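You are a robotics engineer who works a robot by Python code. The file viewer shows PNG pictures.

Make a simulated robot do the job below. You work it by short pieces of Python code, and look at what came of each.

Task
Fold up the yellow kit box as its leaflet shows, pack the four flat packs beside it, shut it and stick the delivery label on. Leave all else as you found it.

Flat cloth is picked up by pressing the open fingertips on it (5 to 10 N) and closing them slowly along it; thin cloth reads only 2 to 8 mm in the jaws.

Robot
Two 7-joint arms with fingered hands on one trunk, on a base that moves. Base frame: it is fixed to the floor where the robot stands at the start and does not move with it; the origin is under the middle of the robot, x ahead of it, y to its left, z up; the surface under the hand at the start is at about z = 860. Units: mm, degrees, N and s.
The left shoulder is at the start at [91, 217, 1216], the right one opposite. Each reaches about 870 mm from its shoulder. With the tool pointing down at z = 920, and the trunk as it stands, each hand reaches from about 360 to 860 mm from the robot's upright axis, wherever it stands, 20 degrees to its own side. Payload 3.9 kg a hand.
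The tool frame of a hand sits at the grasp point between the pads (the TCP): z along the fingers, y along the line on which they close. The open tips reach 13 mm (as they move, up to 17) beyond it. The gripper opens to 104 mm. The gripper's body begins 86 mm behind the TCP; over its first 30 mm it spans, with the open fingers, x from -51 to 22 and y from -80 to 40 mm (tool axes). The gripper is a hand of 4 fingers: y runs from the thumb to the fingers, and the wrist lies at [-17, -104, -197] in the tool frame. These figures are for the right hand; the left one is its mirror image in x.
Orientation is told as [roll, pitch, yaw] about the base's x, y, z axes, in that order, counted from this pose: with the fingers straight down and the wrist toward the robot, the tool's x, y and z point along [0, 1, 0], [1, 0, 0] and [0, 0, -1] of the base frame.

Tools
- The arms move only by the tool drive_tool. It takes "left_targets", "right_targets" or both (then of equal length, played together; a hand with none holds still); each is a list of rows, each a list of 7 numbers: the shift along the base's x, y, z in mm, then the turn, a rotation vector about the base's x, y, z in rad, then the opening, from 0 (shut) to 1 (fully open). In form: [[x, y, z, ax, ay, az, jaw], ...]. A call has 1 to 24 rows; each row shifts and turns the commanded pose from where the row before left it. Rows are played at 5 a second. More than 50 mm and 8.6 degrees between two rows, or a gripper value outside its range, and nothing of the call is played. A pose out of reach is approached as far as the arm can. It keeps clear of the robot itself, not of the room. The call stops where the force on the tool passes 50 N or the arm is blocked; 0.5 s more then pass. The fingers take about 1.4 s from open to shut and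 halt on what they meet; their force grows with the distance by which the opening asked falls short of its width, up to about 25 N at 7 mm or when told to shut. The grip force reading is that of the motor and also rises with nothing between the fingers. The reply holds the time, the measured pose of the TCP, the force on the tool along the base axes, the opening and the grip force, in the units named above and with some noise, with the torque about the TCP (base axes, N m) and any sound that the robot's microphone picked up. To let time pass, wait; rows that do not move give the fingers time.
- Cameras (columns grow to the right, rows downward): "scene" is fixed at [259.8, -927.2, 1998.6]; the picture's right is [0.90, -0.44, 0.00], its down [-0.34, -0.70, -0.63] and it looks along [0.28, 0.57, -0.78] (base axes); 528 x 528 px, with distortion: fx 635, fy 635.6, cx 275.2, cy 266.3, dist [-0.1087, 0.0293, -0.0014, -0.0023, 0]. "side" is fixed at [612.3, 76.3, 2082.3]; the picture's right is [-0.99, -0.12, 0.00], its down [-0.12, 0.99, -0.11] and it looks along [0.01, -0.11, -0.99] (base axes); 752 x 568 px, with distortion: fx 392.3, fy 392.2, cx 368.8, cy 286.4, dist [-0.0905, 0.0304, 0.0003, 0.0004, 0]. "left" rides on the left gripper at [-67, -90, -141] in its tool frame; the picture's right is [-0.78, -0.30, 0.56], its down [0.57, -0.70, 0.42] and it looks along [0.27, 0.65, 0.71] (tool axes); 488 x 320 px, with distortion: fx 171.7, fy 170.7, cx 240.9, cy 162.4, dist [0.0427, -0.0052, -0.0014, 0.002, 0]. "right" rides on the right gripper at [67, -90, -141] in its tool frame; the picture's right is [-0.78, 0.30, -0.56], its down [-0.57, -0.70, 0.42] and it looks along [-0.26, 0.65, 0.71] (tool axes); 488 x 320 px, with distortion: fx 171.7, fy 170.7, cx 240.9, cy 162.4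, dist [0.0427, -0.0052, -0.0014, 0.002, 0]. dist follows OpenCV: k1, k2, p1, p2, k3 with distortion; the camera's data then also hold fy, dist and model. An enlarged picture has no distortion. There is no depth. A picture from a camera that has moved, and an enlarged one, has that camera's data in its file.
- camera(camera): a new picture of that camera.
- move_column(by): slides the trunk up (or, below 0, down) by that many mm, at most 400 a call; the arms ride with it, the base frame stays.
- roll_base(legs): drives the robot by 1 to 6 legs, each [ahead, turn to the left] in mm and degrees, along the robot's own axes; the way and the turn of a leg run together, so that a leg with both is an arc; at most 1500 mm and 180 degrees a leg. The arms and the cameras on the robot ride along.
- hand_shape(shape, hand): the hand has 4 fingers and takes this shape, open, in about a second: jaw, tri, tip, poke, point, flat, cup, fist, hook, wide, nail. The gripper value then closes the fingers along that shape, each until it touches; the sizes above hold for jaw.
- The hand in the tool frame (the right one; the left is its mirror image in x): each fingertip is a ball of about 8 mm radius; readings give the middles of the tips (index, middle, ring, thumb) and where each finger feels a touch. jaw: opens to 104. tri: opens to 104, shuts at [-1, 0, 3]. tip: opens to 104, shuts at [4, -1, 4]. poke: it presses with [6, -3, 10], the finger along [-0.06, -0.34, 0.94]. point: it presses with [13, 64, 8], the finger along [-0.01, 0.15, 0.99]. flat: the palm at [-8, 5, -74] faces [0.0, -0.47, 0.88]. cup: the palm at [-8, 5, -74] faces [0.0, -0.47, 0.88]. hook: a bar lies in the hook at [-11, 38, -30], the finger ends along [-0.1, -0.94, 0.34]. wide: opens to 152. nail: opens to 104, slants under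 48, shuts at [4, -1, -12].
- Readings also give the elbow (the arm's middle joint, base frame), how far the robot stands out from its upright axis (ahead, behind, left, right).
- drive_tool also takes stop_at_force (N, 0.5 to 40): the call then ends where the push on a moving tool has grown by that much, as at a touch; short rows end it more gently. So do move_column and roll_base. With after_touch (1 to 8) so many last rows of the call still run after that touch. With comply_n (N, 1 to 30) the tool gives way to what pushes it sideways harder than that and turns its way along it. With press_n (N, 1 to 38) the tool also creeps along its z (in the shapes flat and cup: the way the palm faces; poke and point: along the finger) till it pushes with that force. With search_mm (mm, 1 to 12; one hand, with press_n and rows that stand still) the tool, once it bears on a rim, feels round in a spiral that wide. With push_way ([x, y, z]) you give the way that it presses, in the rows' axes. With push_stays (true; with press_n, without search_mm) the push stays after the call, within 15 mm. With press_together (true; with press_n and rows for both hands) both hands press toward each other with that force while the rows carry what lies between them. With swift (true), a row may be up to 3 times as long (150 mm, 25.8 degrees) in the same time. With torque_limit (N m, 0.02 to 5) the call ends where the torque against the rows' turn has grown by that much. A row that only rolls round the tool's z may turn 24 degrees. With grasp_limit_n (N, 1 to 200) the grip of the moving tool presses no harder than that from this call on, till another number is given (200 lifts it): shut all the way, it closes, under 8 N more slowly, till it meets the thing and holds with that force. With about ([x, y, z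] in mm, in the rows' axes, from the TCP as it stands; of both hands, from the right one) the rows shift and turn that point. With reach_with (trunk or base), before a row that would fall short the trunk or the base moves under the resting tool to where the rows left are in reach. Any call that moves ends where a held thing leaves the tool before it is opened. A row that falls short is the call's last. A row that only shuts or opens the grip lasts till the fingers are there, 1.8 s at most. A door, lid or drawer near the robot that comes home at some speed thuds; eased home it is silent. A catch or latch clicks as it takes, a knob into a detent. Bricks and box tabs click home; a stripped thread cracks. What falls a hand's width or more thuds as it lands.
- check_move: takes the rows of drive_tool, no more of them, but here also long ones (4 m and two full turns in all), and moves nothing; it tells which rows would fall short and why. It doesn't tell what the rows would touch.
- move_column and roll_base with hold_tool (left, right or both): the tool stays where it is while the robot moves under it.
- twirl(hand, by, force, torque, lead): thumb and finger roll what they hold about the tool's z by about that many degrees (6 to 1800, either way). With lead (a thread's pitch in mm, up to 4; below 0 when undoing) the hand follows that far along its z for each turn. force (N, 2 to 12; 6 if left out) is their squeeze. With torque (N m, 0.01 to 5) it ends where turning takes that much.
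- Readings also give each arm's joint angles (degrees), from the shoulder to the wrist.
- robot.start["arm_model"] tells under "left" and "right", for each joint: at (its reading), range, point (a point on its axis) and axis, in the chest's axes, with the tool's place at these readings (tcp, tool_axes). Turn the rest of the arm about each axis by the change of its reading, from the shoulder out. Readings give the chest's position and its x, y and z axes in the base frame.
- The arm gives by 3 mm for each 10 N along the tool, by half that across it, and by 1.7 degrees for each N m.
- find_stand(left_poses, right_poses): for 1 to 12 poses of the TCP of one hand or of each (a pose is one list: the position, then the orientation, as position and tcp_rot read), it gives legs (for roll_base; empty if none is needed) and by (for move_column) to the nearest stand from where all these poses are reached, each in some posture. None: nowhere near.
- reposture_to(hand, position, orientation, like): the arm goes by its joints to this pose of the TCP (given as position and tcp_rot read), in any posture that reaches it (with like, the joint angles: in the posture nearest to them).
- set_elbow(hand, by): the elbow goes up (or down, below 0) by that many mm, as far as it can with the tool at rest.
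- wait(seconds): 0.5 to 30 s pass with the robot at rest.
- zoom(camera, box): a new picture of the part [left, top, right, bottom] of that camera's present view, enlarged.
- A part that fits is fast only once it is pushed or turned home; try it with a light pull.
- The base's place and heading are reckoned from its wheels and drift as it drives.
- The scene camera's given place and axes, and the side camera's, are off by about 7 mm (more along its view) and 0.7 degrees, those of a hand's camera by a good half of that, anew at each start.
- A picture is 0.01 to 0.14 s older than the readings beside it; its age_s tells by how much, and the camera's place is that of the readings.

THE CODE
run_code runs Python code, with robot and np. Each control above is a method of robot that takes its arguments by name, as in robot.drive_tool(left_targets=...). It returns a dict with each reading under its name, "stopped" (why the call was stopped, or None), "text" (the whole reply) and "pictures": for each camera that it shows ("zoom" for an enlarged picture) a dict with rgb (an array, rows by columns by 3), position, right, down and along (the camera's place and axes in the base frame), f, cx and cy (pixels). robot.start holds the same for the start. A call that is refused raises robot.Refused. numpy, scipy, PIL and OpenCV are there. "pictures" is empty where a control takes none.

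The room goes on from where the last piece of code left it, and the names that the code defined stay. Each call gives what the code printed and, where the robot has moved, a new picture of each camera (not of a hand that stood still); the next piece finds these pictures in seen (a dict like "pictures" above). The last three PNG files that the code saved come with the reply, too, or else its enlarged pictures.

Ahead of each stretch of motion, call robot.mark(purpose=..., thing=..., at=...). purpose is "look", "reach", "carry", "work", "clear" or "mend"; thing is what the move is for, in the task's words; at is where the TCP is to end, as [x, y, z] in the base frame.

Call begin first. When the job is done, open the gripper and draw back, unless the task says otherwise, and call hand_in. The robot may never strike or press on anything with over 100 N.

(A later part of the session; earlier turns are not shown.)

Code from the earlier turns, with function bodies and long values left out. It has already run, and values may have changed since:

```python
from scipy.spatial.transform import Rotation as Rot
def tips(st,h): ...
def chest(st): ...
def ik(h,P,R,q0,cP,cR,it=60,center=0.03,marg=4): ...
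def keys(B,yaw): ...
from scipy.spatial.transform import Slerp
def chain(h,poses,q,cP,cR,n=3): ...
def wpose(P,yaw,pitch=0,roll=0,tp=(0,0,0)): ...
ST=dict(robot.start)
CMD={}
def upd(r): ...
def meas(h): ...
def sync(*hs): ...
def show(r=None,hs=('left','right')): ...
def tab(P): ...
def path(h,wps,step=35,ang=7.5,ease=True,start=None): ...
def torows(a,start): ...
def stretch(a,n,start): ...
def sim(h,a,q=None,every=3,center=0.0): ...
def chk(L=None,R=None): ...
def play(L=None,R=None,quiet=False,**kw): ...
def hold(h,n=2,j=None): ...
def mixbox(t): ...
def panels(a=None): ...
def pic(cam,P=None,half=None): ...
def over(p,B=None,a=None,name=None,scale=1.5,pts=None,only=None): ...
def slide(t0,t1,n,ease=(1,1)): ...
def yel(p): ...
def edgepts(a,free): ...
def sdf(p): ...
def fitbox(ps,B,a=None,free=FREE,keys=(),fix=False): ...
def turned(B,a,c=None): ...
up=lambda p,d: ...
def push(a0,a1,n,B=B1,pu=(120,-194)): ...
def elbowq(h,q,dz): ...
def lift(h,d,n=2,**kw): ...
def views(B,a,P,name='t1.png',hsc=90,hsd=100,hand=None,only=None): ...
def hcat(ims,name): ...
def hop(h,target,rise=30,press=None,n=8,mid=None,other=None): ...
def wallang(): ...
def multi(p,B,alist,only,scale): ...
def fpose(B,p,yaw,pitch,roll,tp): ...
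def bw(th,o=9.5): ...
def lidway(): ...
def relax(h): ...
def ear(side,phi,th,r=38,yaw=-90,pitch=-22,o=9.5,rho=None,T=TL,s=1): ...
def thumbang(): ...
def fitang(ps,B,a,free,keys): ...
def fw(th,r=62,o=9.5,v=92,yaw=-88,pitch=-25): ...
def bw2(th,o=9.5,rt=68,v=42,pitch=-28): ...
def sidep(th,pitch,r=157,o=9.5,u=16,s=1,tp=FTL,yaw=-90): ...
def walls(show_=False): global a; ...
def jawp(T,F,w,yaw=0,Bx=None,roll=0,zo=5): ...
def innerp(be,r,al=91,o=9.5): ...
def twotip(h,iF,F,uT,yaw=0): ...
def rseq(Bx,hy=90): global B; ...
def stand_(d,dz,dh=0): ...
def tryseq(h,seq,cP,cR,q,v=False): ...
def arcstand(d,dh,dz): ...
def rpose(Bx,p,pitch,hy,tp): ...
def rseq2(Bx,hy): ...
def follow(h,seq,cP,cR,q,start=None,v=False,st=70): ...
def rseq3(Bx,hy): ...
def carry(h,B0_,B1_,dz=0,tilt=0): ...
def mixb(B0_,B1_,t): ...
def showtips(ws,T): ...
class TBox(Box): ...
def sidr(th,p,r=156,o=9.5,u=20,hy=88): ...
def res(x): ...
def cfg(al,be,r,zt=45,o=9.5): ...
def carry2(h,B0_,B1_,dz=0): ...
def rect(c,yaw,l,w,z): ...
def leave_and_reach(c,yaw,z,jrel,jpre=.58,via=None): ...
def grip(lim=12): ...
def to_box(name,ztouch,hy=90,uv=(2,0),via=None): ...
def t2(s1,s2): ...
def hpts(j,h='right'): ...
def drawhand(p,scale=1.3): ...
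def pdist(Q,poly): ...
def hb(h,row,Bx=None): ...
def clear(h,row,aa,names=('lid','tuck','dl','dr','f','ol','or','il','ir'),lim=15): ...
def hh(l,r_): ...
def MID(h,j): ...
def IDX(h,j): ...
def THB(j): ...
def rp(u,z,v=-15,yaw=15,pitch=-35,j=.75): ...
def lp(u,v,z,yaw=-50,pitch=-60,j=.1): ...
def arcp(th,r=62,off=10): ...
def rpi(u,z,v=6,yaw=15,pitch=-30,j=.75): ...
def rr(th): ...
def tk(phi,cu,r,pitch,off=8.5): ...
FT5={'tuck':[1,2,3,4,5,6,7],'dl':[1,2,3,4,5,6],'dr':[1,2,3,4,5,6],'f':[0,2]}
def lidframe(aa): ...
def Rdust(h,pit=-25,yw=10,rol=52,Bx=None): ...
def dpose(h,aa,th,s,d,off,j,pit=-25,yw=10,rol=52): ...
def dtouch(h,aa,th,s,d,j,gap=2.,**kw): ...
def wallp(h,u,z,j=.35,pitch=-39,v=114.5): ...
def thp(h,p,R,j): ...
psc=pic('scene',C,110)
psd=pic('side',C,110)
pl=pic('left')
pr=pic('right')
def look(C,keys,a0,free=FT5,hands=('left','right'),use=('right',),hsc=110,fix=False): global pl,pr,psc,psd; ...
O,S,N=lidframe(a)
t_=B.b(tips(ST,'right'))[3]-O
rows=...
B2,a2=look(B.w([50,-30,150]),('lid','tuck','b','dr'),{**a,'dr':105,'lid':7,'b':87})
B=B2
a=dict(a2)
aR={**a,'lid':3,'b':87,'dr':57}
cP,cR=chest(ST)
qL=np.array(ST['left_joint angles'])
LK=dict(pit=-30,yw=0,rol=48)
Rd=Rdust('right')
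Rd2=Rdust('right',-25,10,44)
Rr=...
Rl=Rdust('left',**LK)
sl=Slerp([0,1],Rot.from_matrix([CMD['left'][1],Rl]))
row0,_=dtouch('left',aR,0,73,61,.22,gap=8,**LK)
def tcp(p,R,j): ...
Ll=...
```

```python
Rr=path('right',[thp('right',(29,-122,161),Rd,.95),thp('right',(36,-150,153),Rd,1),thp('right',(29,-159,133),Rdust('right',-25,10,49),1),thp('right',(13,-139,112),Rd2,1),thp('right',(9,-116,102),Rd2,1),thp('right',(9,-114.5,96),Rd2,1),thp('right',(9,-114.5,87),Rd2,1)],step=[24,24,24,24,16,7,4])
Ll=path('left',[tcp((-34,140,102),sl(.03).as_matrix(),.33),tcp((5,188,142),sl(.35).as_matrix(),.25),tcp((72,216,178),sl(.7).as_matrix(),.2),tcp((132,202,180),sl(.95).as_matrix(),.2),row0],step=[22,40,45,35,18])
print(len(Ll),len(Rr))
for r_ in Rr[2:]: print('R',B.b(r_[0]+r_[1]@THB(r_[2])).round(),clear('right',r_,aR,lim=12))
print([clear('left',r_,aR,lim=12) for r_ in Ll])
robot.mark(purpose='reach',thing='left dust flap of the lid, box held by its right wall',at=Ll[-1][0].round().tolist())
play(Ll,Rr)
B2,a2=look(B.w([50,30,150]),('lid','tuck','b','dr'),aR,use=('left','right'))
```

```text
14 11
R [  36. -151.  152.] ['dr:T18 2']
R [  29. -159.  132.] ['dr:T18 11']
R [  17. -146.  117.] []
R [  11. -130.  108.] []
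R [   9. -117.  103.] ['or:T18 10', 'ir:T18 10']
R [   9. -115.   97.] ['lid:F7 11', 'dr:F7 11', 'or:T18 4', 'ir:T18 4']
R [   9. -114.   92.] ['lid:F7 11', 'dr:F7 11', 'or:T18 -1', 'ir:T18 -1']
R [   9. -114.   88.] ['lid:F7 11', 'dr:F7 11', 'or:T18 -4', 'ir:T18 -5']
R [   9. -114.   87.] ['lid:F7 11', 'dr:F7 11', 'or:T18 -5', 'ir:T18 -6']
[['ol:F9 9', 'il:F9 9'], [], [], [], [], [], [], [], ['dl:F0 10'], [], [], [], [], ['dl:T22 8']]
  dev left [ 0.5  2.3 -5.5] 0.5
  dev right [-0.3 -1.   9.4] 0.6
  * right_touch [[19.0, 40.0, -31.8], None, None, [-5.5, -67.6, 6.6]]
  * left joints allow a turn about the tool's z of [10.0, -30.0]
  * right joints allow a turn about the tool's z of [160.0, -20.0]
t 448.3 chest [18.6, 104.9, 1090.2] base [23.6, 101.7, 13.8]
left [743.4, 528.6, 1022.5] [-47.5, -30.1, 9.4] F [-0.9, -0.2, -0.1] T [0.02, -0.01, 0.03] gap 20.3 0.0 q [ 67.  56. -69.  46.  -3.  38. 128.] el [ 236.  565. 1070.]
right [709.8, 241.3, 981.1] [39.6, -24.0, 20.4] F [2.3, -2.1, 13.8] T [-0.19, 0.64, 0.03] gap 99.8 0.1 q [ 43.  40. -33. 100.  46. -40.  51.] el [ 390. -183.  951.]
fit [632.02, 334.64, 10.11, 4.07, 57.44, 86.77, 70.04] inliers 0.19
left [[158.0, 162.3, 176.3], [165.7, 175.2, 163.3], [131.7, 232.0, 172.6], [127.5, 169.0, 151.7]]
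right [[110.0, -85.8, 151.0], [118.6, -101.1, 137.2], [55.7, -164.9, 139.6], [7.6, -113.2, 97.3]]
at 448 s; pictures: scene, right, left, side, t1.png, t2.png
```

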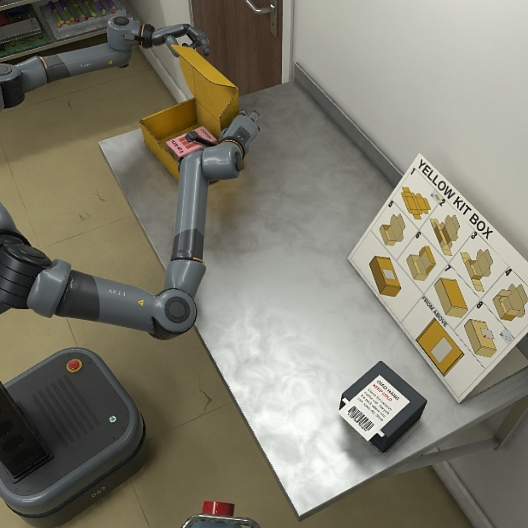

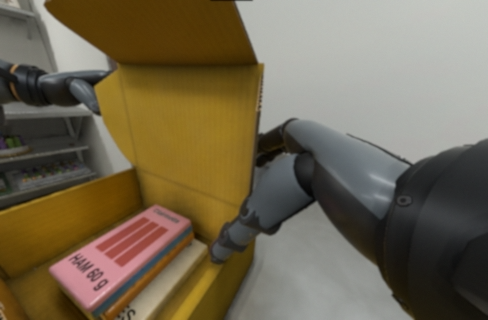

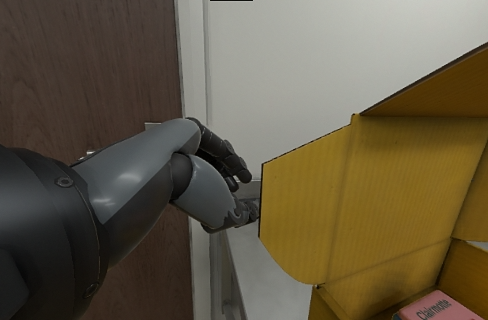

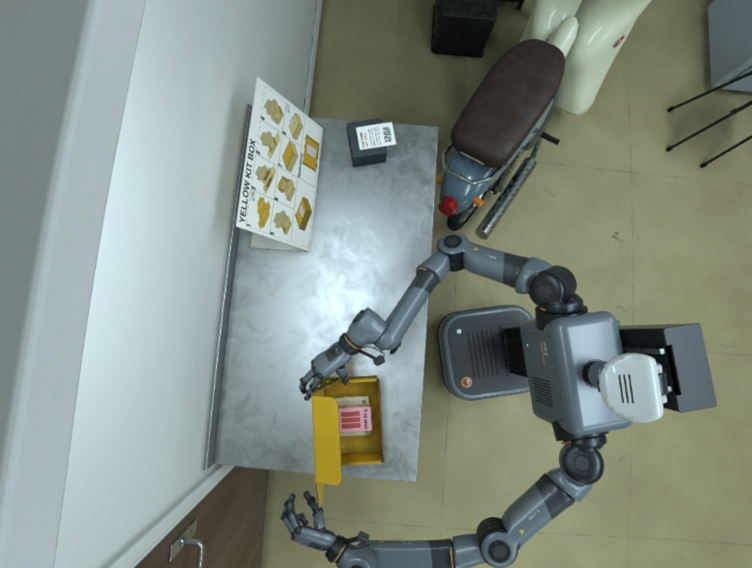

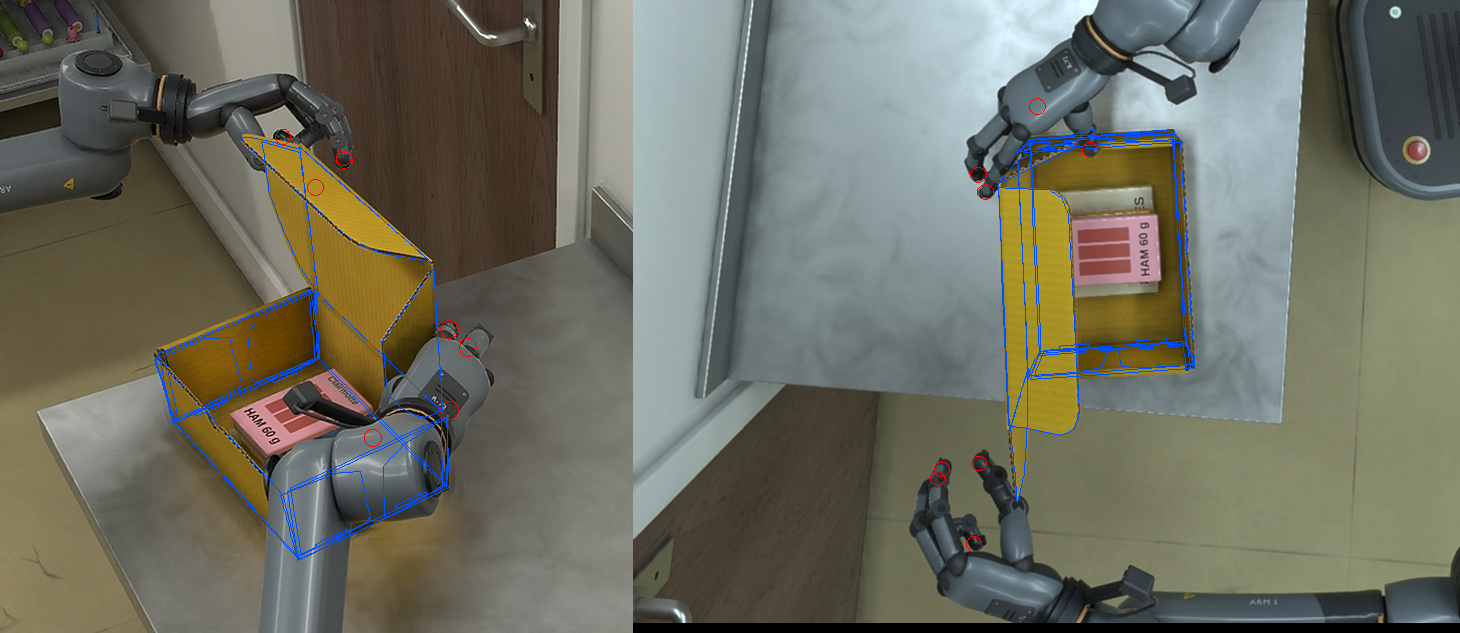

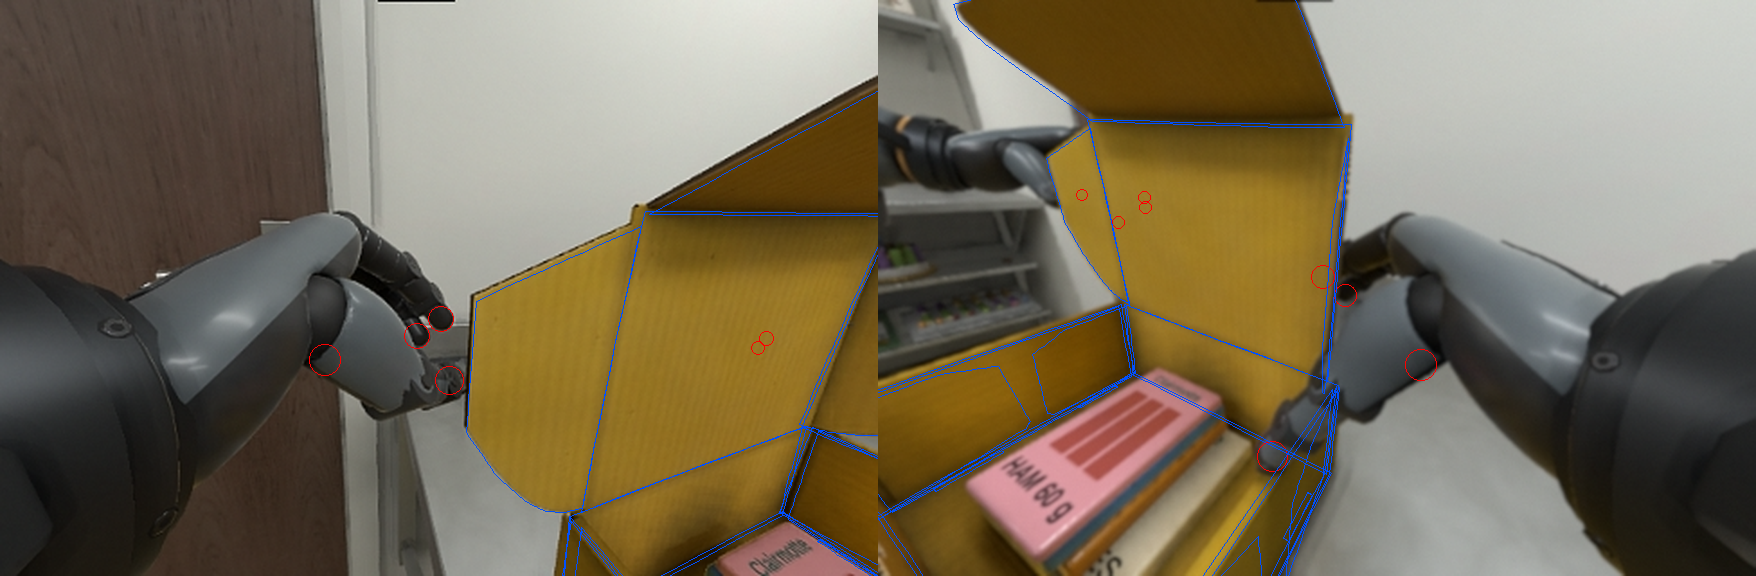

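```python
B=B2;a=dict(a2)
rows=[dtouch('left',{**a,'lid':l,'b':b},th,s,d,j,**LK)[0] for th,s,d,j,l,b in[(0,76,61,.26,4,87),(15,76,60,.36,6,88),(30,76,59,.46,7,88.5),(45,77,57,.56,8,88.5),(60,79,55,.68,8,88.5),(75,81,53,.78,7,88.5),(90,83,52,.85,6,88),(106,85,51,.9,5,88)]]
Ll=path('left',rows,step=14)
print(len(Ll),[B.b(r_[0]+r_[1]@THB(r_[2])).round().tolist() for r_ in Ll],clear('left',Ll[-1],{**a,'dl':106,'lid':5,'b':88}),hh(Ll[-1],(*CMD['right'],1)))
robot.mark(purpose='work',thing='left dust flap of the lid',at=Ll[-1][0].round().tolist())
play(L=Ll);show(hs=('right',))
B2,a2=look(B.w([50,0,150]),('lid','tuck','b','dr','dl'),{**a,'dl':103,'lid':5,'b':88},use=('left','right'))
```

```text
11 [[118.0, 168.0, 160.0], [103.0, 169.0, 161.0], [88.0, 170.0, 161.0], [72.0, 169.0, 160.0], [57.0, 164.0, 158.0], [43.0, 156.0, 157.0], [32.0, 145.0, 158.0], [27.0, 132.0, 160.0], [26.0, 120.0, 163.0], [27.0, 108.0, 165.0], [28.0, 101.0, 167.0]] ['dl:T18 2'] F-F 176
  dev left [ 1.3  2.  -6.2] 0.2
  * left_touch [None, None, None, [-4.9, -60.1, 7.6]]
  * right_touch [[19.4, 39.7, -33.4], None, None, [-6.1, -68.2, 6.1]]
  * left joints allow a turn about the tool's z of [60.0, -50.0]
t 451.1 chest [20.0, 106.0, 1088.9] base [23.6, 101.7, 13.8]
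left [689.0, 450.2, 1047.5] [-47.8, -30.1, 9.9] F [-0.2, 1.7, -0.3] T [0.04, -0.04, -0.06] gap 91.1 0.1 q [ 62.  71. -66.  81.  -4.  18. 132.] el [ 168.  607. 1088.]
t 451.1 chest [20.0, 106.0, 1088.9] base [23.6, 101.7, 13.8]
right [710.5, 242.6, 981.9] [39.4, -24.0, 20.4] F [3.6, 0.1, 15.8] T [-0.22, 0.68, 0.03] gap 104.0 0.0 q [ 43.  40. -33. 100.  46. -40.  51.] el [ 390. -184.  950.]
fit [630.36, 335.08, 9.39, -1.16, 62.55, 89.74, 66.87, 98.71] inliers 0.25
left [[120.1, 92.9, 220.8], [128.5, 108.9, 205.8], [63.5, 164.4, 197.3], [24.0, 103.3, 157.4]]
right [[113.6, -84.0, 151.8], [122.4, -99.2, 138.0], [60.1, -163.7, 140.6], [10.1, -113.8, 98.0]]
at 451 s; pictures: scene, right, left, side, t1.png, t2.png
```

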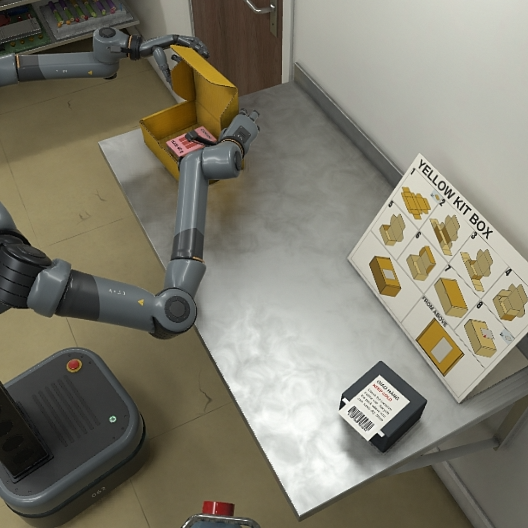

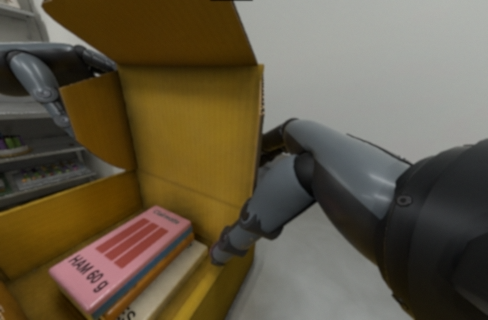

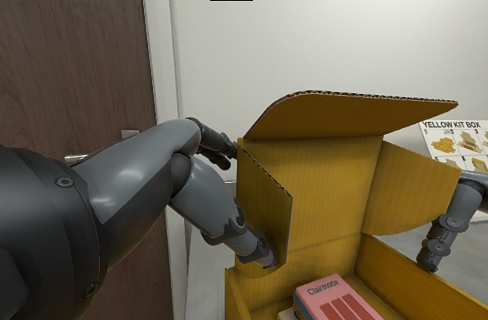

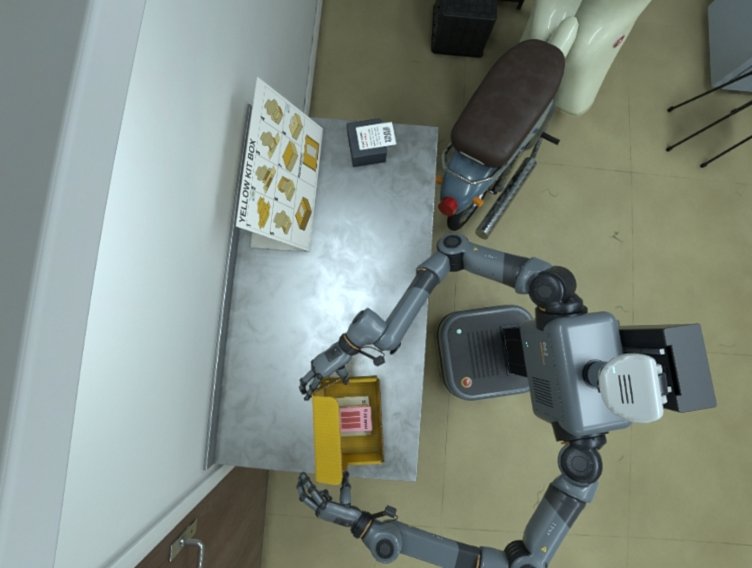

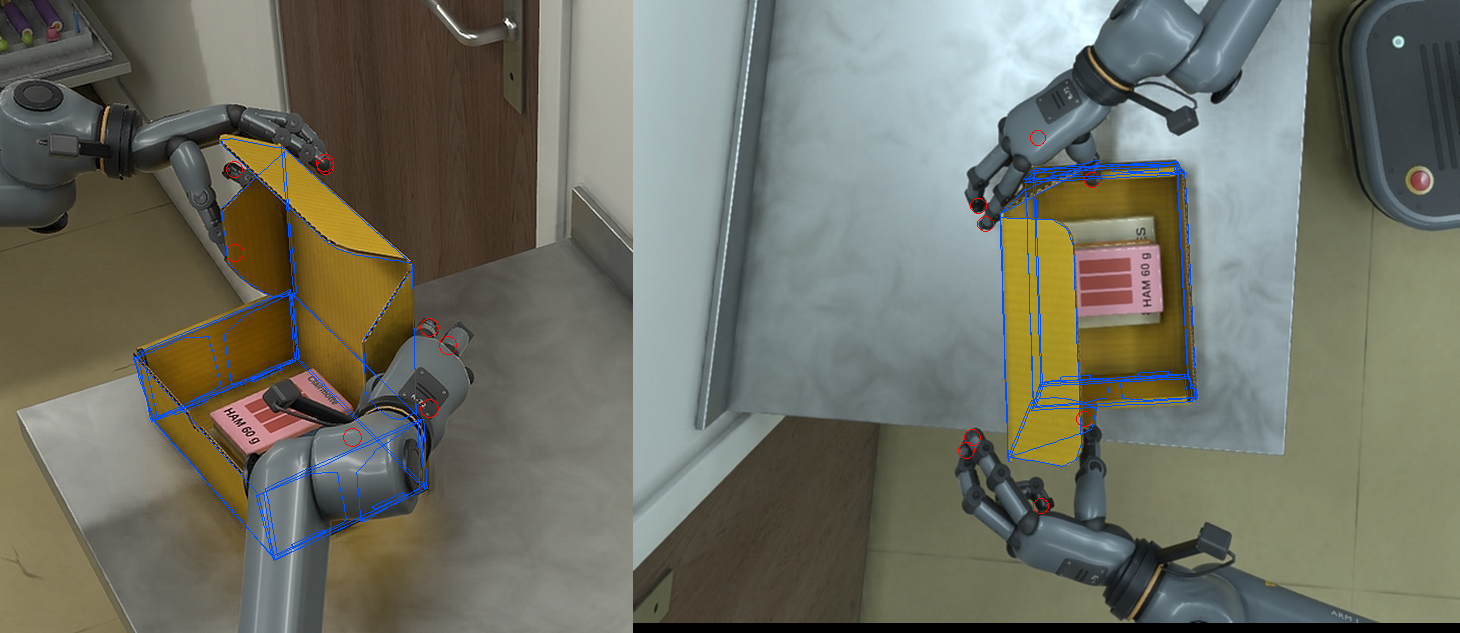

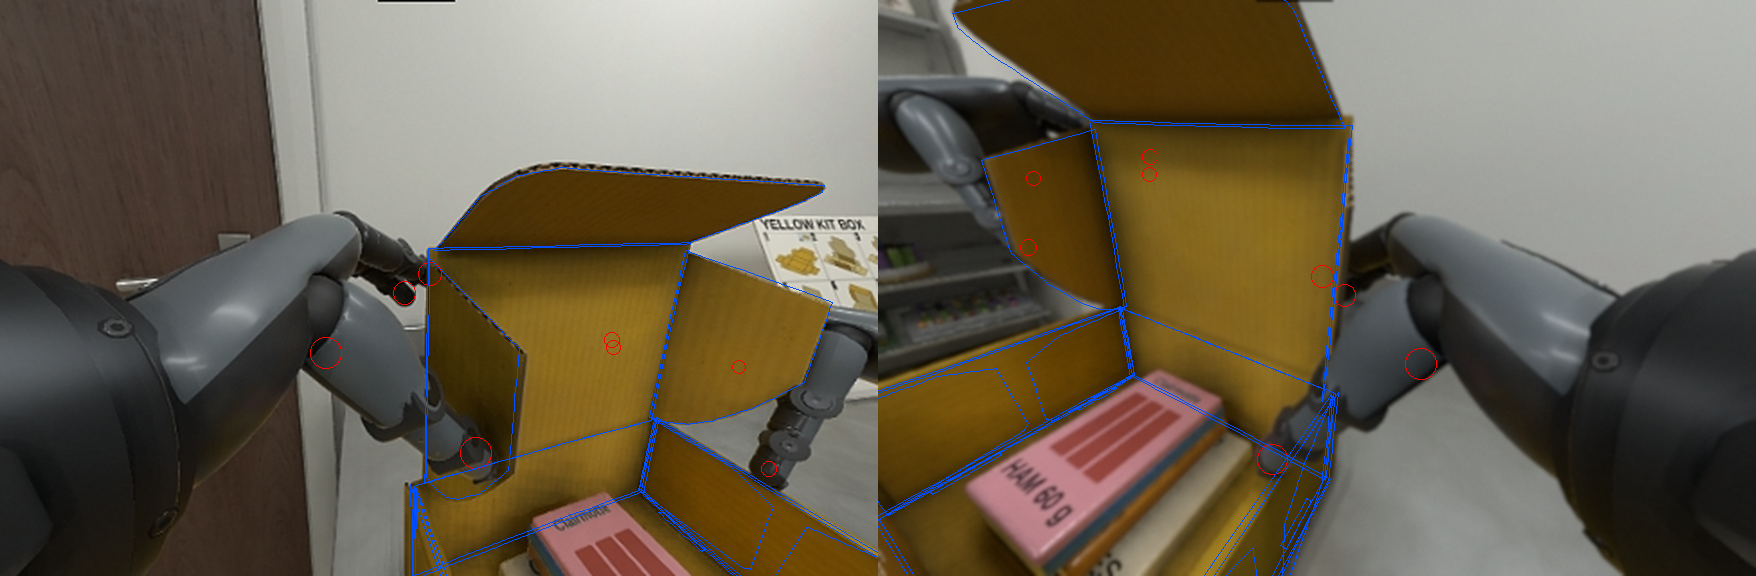

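```python
B=B2;a=dict(a2)
for h in('left','right'):print(h,np.round(ST[h+'_fingertips'],1).tolist())
def lam(l,b=88.5): return {**a,'b':b,'lid':l+90-b}
def t4(h,l,s,n,v,pit,yw,rol,j=None,back=11.5):
    aa=lam(l);O,S,N=lidframe(aa);sg=-1 if h=='right' else 1
    p=O+S*s+N*n+np.array([0,sg*v,0]);R=Rdust(h,pit,yw,rol)
    if j is None:
        for j in np.arange(1,0,-.005):
            f=B.b(B.w(p)+R@(np.array(IDX(h,j))-THB(j)))
            if (f-O)@N>=-back:break
    return B.w(p)-R@np.array(THB(j)),R,float(j)
LAMS=[6,14,22,30,38,45]
RR4=[t4('right',l,87,53,103,np.interp(l,[0,45],[-25,-44]),10,50) for l in LAMS]
LL4=[t4('left',l,np.interp(l,[0,45],[80,87]),np.interp(l,[0,45],[56,53]),102,np.interp(l,[0,45],[-30,-47]),np.interp(l,[0,45],[2,10]),48) for l in LAMS]
for l,l_,r_ in zip(LAMS,LL4,RR4):
    aa={**lam(l),'dl':102,'dr':102};O,S,N=lidframe(aa)
    for h,x in(('left',l_),('right',r_)):
        f=B.b(x[0]+x[1]@IDX(h,x[2]));print(l,h,round(x[2],2),'thumb',B.b(x[0]+x[1]@THB(x[2])).round(),'idx s,v',round((f-O)@S),round(f[1]),clear(h,x,aa,lim=10))
    print('   hh',hh(l_,r_))
Rr=path('right',[thp('right',(10,-122,108),Rd2,1),thp('right',(20,-149,125),Rdust('right',-25,10,47),1),thp('right',(33,-152,152),Rdust('right',-25,10,50),.97),thp('right',(29,-128,167),Rdust('right',-25,10,50),.92),t4('right',1,87,53,102,-25,10,50,.85)],step=[20,28,28,22,14])
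for r_ in Rr: print('R',B.b(r_[0]+r_[1]@THB(r_[2])).round(),clear('right',r_,{**a,'dr':60},lim=12))
q=sim('right',Rr+RR4);q=sim('left',LL4)
```

```text
left [[-12.3, 53.7, 4.4], [11.2, 53.6, 4.2], [30.3, -6.5, -54.2], [0.2, -61.1, 0.5]]
right [[11.3, 59.8, 2.8], [-11.0, 59.4, 3.8], [-30.3, -6.6, -53.8], [0.4, -60.1, 1.0]]
6 left 0.59 thumb [ 19. 102. 159.] idx s,v 121 89 ['lid:F3 3', 'tuck:F5 9', 'dl:T18 -0']
6 right 0.56 thumb [  21. -103.  165.] idx s,v 120 -81 ['lid:F0 3', 'dr:T18 0']
   hh F-F 153
14 left 0.56 thumb [  9. 102. 151.] idx s,v 115 87 ['lid:F0 3', 'dl:T18 -0']
14 right 0.53 thumb [  10. -103.  156.] idx s,v 114 -82 ['lid:F0 3', 'dr:T18 0']
   hh F-F 152
22 left 0.53 thumb [  1. 102. 141.] idx s,v 110 86 ['lid:F0 3', 'dl:T18 -0']
22 right 0.51 thumb [   1. -103.  145.] idx s,v 108 -82 ['lid:F0 3', 'dr:T18 0']
   hh F-F 151
30 left 0.51 thumb [ -6. 102. 130.] idx s,v 105 84 ['lid:F0 3', 'dl:T18 -0']
30 right 0.5 thumb [  -7. -103.  133.] idx s,v 103 -83 ['lid:F0 3', 'dr:T18 0']
   hh F-F 150
38 left 0.49 thumb [-12. 102. 118.] idx s,v 100 83 ['lid:F0 3', 'dl:T18 -0']
38 right 0.49 thumb [ -12. -103.  119.] idx s,v 98 -83 ['lid:F0 3', 'dr:T18 0']
   hh F-F 149
45 left 0.48 thumb [-16. 102. 107.] idx s,v 96 82 ['lid:F0 3', 'dl:T18 -1']
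45 right 0.48 thumb [ -16. -103.  107.] idx s,v 93 -83 ['lid:F0 3', 'dr:T18 0']
   hh F-F 148
R [  10. -118.  102.] ['or:T18 9', 'ir:T18 9']
R [  13. -134.  115.] []
R [  23. -150.  129.] ['dr:T18 8']
R [  33. -152.  152.] ['dr:T18 6']
R [  30. -136.  164.] ['dr:T18 -8']
R [  28. -120.  168.] ['dr:T21 -11']
R [  28. -108.  170.] ['dr:T22 -7']
R [  28. -102.  171.] ['dr:T23 -8']
  r 0 [710. 239. 987.] [ 43.  41. -33. 101.  47. -40.  51.] e 0 el [ 389. -185.  952.] wr [ 614.   56. 1072.]
  r 3 [ 738.  208. 1036.] [ 48.  46. -29.  96.  67. -38.  41.] e 0 el [ 400. -199.  985.] wr [ 652.   15. 1107.]
  r 6 [ 721.  249. 1052.] [ 51.  42. -31.  97.  58. -40.  49.] e 0 el [ 409. -176.  985.] wr [ 636.   56. 1123.]
  r 9 [ 686.  245. 1034.] [ 42.  42. -31. 107.  47. -36.  53.] e 0 el [ 385. -195.  954.] wr [ 594.   50. 1093.]
  r 12 [ 659.  240. 1002.] [ 31.  40. -30. 112.  33. -27.  50.] e 0 el [ 347. -205.  910.] wr [ 558.   44. 1038.]
  r 13 [653. 239. 990.] [ 28.  38. -31. 112.  29. -24.  49.] e 0 el [ 335. -205.  898.] wr [ 552.   43. 1020.]
  l 0 [ 665.  443. 1040.] [ 56.  73. -61.  86.  -4.  20. 127.] e 0 el [ 150.  614. 1079.] wr [ 495.  580. 1089.]
  l 3 [ 633.  436. 1013.] [ 40.  71. -45.  92.  -4.  20. 110.] e 0 el [ 121.  615. 1031.] wr [ 466.  580. 1047.]
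  l 5 [620. 432. 992.] [ 32.  67. -39.  92.  -5.  23. 101.] e 0 el [ 110.  610. 1002.] wr [ 455.  580. 1018.]
at 451 s; pictures: none, as the robot has not moved
```

```python
JR=.56
rowR=t4('right',0,95,54,102,-10,10,50,JR)
Rr=path('right',[thp('right',(11,-122,109),Rd2,1),thp('right',(24,-152,127),Rdust('right',-22,10,47),.9),thp('right',(38,-155,160),Rdust('right',-16,10,50),.7),thp('right',(31,-130,176),Rdust('right',-12,10,50),.6),rowR],step=[20,28,28,22,14])
for r_ in Rr: print('R',B.b(r_[0]+r_[1]@THB(r_[2])).round(),B.b(r_[0]+r_[1]@IDX('right',r_[2])).round(),round(r_[2],2),clear('right',r_,{**a,'dr':60},lim=12))
print(clear('right',Rr[-1],{**a,'dr':102},lim=12));q=sim('right',Rr)
ok=all(not clear('right',r_,a,names=('lid','tuck'),lim=1.5) for r_ in Rr)
if ok:
    robot.mark(purpose='work',thing='right dust flap of the lid',at=Rr[-1][0].round().tolist())
    play(R=Rr);show(hs=('left',))
    B2,a2=look(B.w([50,0,150]),('lid','tuck','b','dr','dl'),{**a,'dr':101},use=('left','right'))
```

```text
R [  10. -118.  103.] [113. -87. 157.] 1.0 ['dr:T24 12', 'or:T18 10', 'ir:T18 11']
R [  16. -136.  117.] [ 116. -106.  167.] 0.95 []
R [  27. -153.  133.] [ 121. -126.  175.] 0.86 ['dr:T18 8']
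R [  38. -155.  159.] [ 119. -131.  190.] 0.71 ['dr:T18 11']
R [  33. -139.  173.] [ 109. -116.  198.] 0.63 ['dr:T18 -5']
R [  29. -122.  177.] [ 102. -100.  199.] 0.59 ['lid:F0 9', 'dr:T21 -10']
R [  28. -108.  179.] [ 99. -87. 199.] 0.57 ['lid:F0 6', 'dr:T22 -7']
R [  29. -102.  179.] [ 98. -80. 199.] 0.56 ['lid:F0 6', 'dr:T23 -8']
['lid:F0 6', 'dr:T18 -0']
  r 0 [711. 239. 988.] [ 43.  41. -33. 101.  47. -40.  51.] e 0 el [ 389. -185.  953.] wr [ 615.   56. 1073.]
  r 3 [ 734.  202. 1032.] [ 50.  47. -28.  95.  72. -45.  44.] e 0 el [ 405. -198.  995.] wr [ 660.   10. 1120.]
  r 6 [ 711.  244. 1046.] [ 55.  43. -31.  95.  68. -50.  54.] e 0 el [ 418. -175. 1005.] wr [ 647.   54. 1144.]
  r 7 [ 710.  250. 1046.] [ 56.  43. -32.  94.  68. -51.  55.] e 0 el [ 420. -171. 1006.] wr [ 647.   60. 1145.]
  dev right [-0.3 -1.3 -4.6] 0.5
  * left_touch [None, None, None, [-4.1, -50.2, 7.8]]
  * right joints allow a turn about the tool's z of [110.0, -80.0]
t 453.9 chest [21.2, 105.7, 1090.3] base [23.6, 101.7, 13.8]
right [710.1, 248.8, 1041.5] [47.9, -9.8, 19.9] F [0.0, 0.7, -0.5] T [0.0, -0.03, 0.04] gap 58.1 0.0 q [ 55.  43. -32.  95.  68. -50.  55.] el [ 419. -176. 1002.]
t 453.9 chest [21.2, 105.7, 1090.3] base [23.6, 101.7, 13.8]
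left [688.7, 450.7, 1047.5] [-47.8, -30.0, 10.0] F [0.3, 1.9, -0.1] T [0.03, 0.01, -0.1] gap 88.4 0.1 q [ 62.  71. -66.  81.  -4.  18. 132.] el [ 172.  607. 1087.]
fit [633.85, 338.36, 7.49, 3.63, 59.4, 88.32, 105.81, 102.49] inliers 0.23
left [[112.9, 94.6, 220.7], [120.8, 110.9, 205.7], [53.8, 164.1, 197.3], [25.2, 100.5, 161.1]]
right [[96.8, -81.8, 193.2], [102.2, -95.0, 178.2], [68.3, -159.5, 194.8], [27.0, -104.6, 173.6]]
at 454 s; pictures: scene, right, left, side, t1.png, t2.png
```

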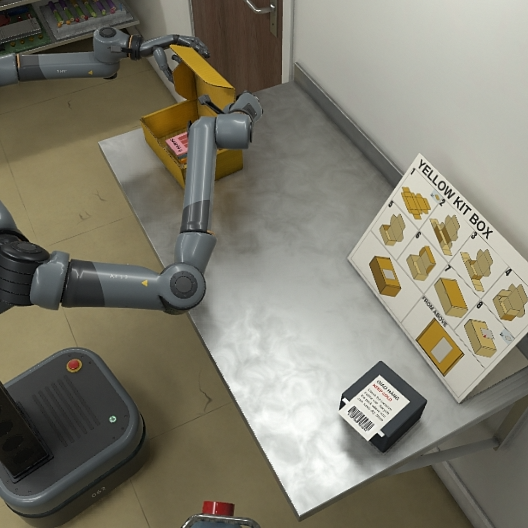

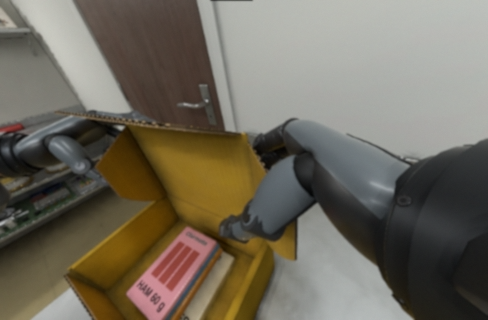

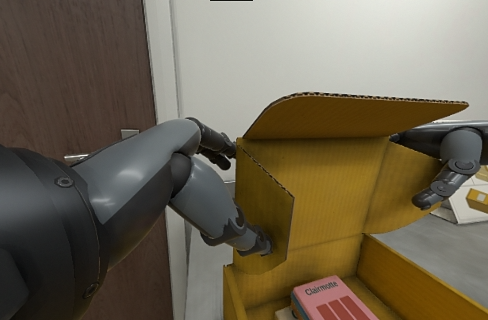

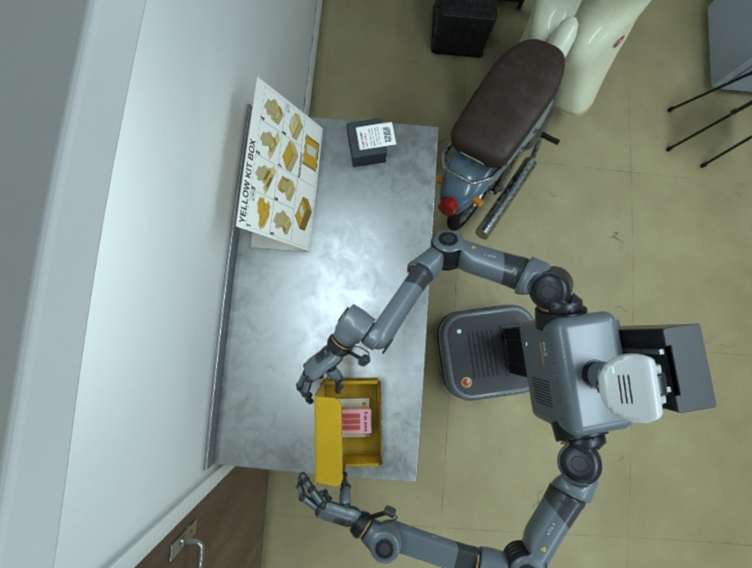

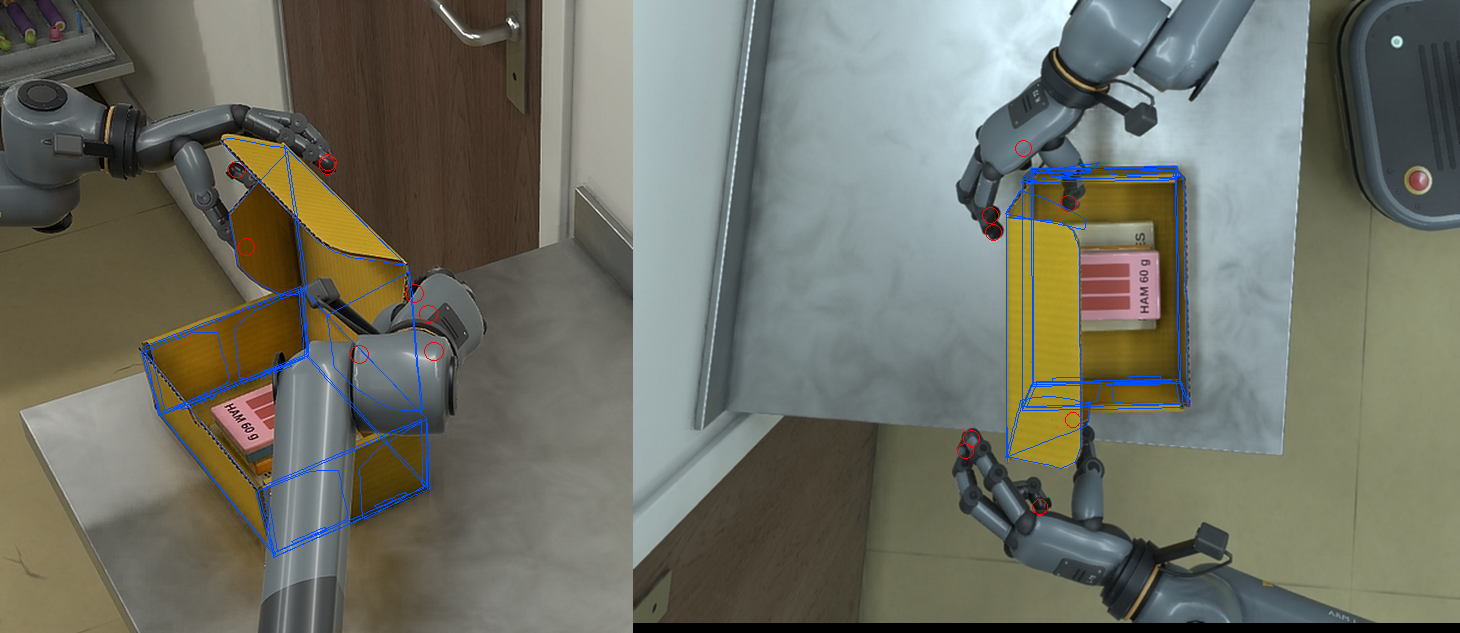

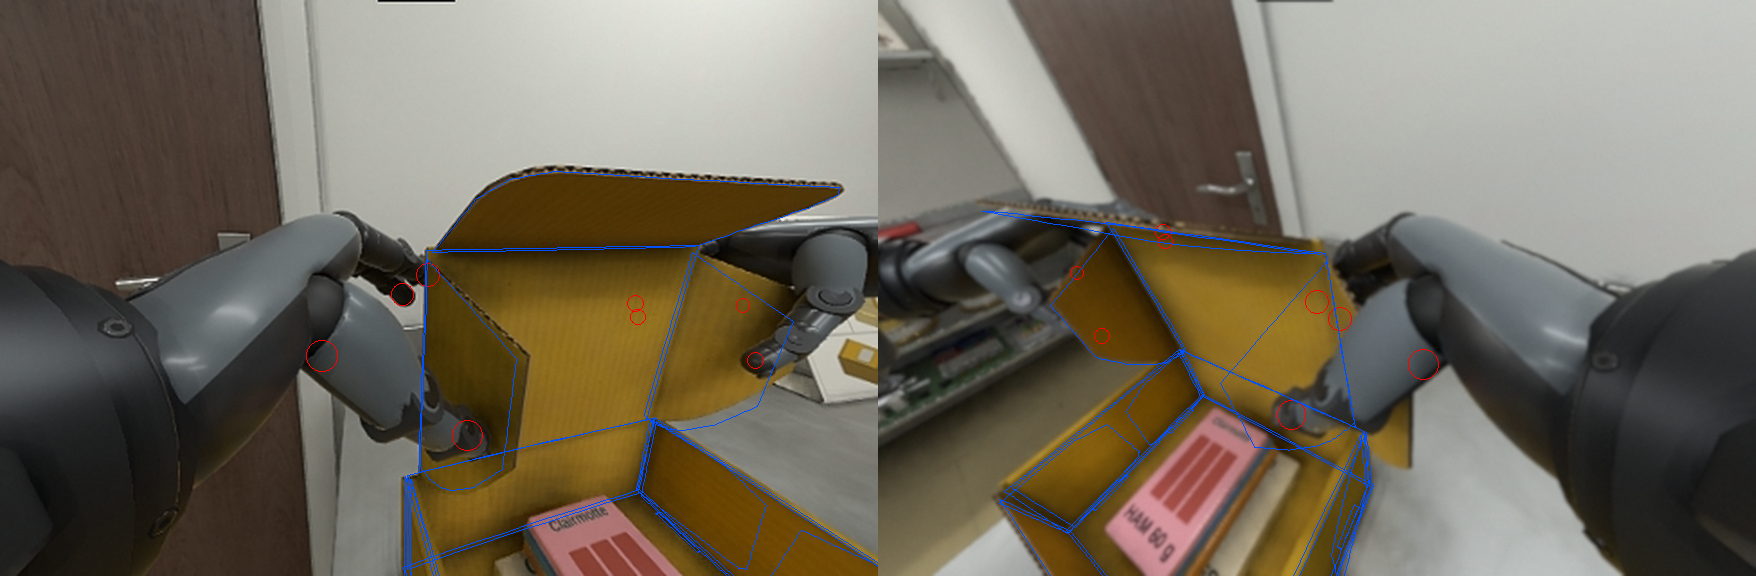

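```python
B2,a2=fitbox([psd,psc,pl,pr],B2,{**a2,'dr':55,'dl':106},FT5,('lid','tuck','b','dr','dl'))
hcat([over(pl,B2,a2,scale=1.8),over(pr,B2,a2,scale=1.8)],'t2.png')
z1=pic('left',B2.w([40,-130,170]),60);z2=pic('side',B2.w([50,-130,170]),45)
hcat([over(z1,B2,a2,scale=1.7),over(z2,B2,a2,scale=1.0)],'t1.png')
for h in('left','right'):print(h,B2.b(tips(ST,h)).round(1).tolist(),np.round(ST[h+'_fingertips'],1).tolist())
print(panels(a2)['dr'].round())
```

```text
fit [633.91, 338.71, 7.57, 5.51, 58.64, 87.14, 52.91, 101.67] inliers 0.24
left [[112.9, 94.1, 220.7], [120.8, 110.4, 205.7], [53.9, 163.7, 197.3], [25.3, 100.2, 161.1]] [[-12.3, 53.7, 4.4], [11.2, 53.6, 4.2], [30.3, -6.5, -54.2], [0.1, -51.7, 2.5]]
right [[96.5, -82.3, 193.2], [102.0, -95.5, 178.2], [67.9, -159.9, 194.8], [26.7, -105.0, 173.6]] [[9.7, 37.0, 4.0], [-11.0, 36.9, 3.8], [-30.3, -6.6, -53.8], [-0.3, -38.3, 3.2]]
[[  85. -106.   87.]
 [  75. -114.   89.]
 [  64. -121.   94.]
 [  54. -129.  104.]
 [  38. -140.  125.]
 [  23. -150.  153.]
 [  20. -150.  208.]
 [  78. -106.  237.]]
at 454 s; pictures: t2.png, t1.png
```

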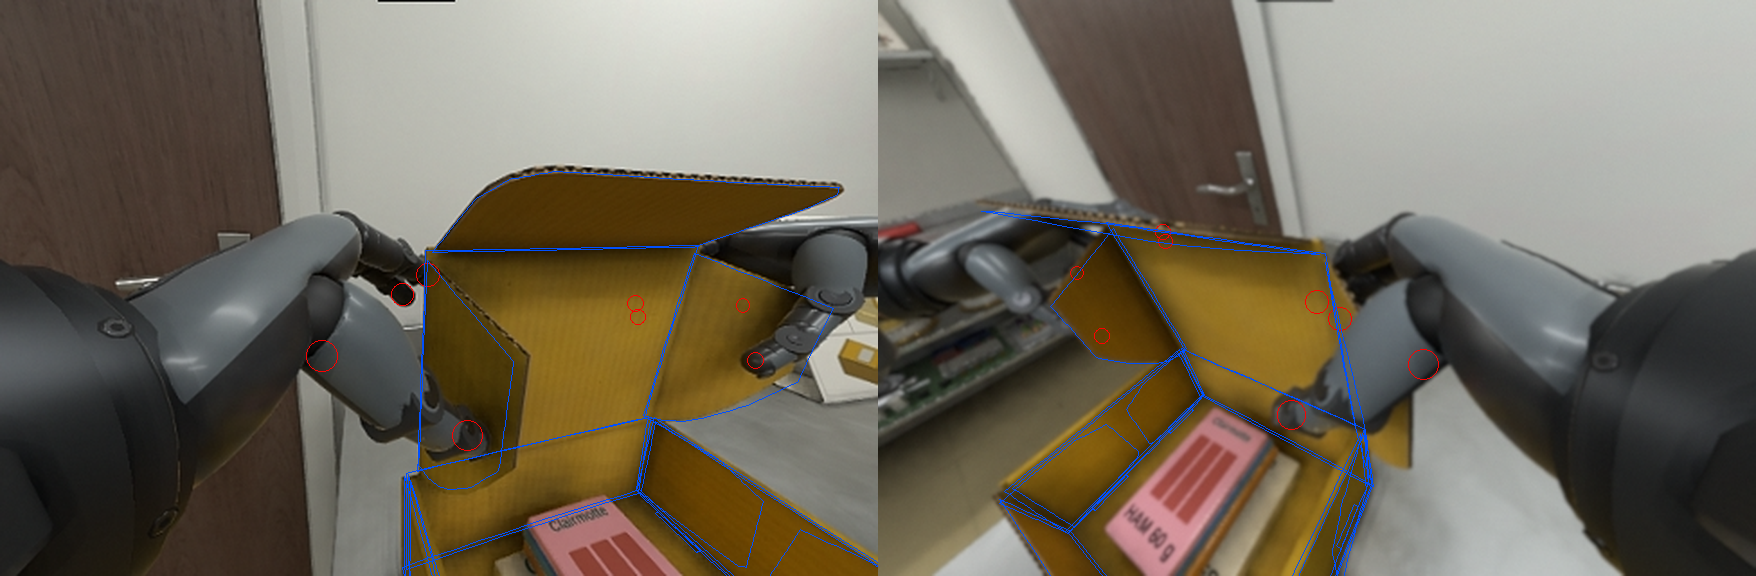

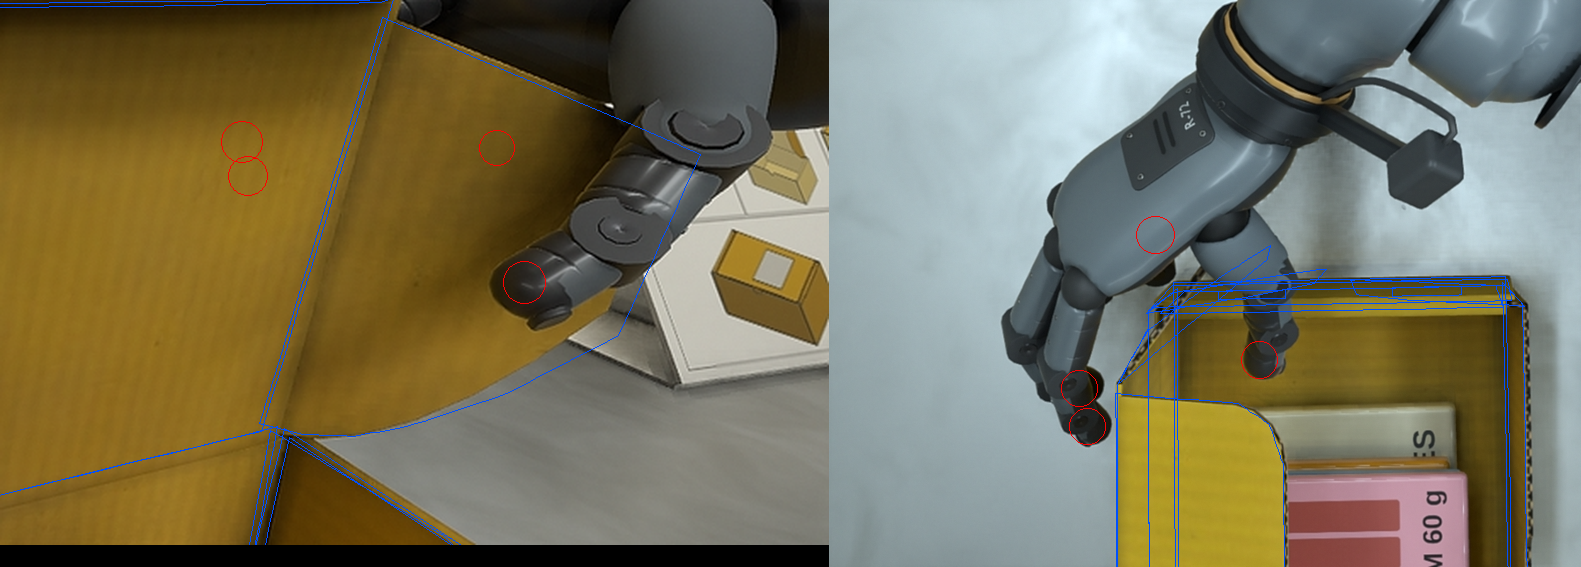

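```python
B2,a2=fitbox([psd,psc,pl,pr,z1,z2],B2,{**a2,'dr':38,'dl':106},FT5,('lid','tuck','b','dr','dl'))
B=B2;a=dict(a2)
hcat([over(z1,B2,a2,scale=1.7),over(z2,B2,a2,scale=1.0)],'t1.png')
Rq=Rdust('right',-10,10,50)
W1=[thp('right',(14,-135,178),Rq,.72),thp('right',(8,-172,180),Rq,.7),thp('right',(32,-192,180),Rq,.58),thp('right',(68,-172,180),Rq,.56)]
Ra=path('right',W1,step=[26,30,26,26])
for r_ in Ra: print('R',B.b(r_[0]+r_[1]@THB(r_[2])).round(),round(r_[2],2),[clear('right',r_,{**a,'dr':t},names=('lid','tuck','dr'),lim=8) for t in(38,52,62)])
for th in(45,60,75,90,102):
    row,off=dtouch('right',a,th,96,50,.56,pit=-10,yw=10,rol=50);print(th,off,B.b(row[0]+row[1]@THB(.56)).round(),clear('right',row,{**a,'dr':th},lim=8))
```

```text
fit [633.21, 341.69, 7.21, 3.02, 82.16, 86.35, 52.45, 79.56] inliers 0.21
R [  21. -120.  179.] 0.64 [['lid:F0 3', 'dr:F1 6'], ['lid:F0 3', 'dr:T22 3'], ['lid:F0 3', 'dr:T21 -5']]
R [  12. -148.  179.] 0.71 [[], [], ['dr:T18 4']]
R [   9. -175.  180.] 0.69 [[], [], []]
R [  33. -192.  180.] 0.58 [[], [], []]
R [  54. -185.  180.] 0.57 [[], [], []]
R [  68. -172.  180.] 0.56 [[], [], []]
45 10.0 [  59. -149.  181.] ['dr:T18 2']
60 9.5 [  48. -140.  181.] ['dr:T18 2']
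75 9.0 [  41. -129.  181.] ['dr:T18 2']
90 8.5 [  37. -115.  181.] ['dr:T18 2']
102 8.5 [  36. -105.  181.] ['dr:T18 2']
at 454 s; pictures: t1.png
```

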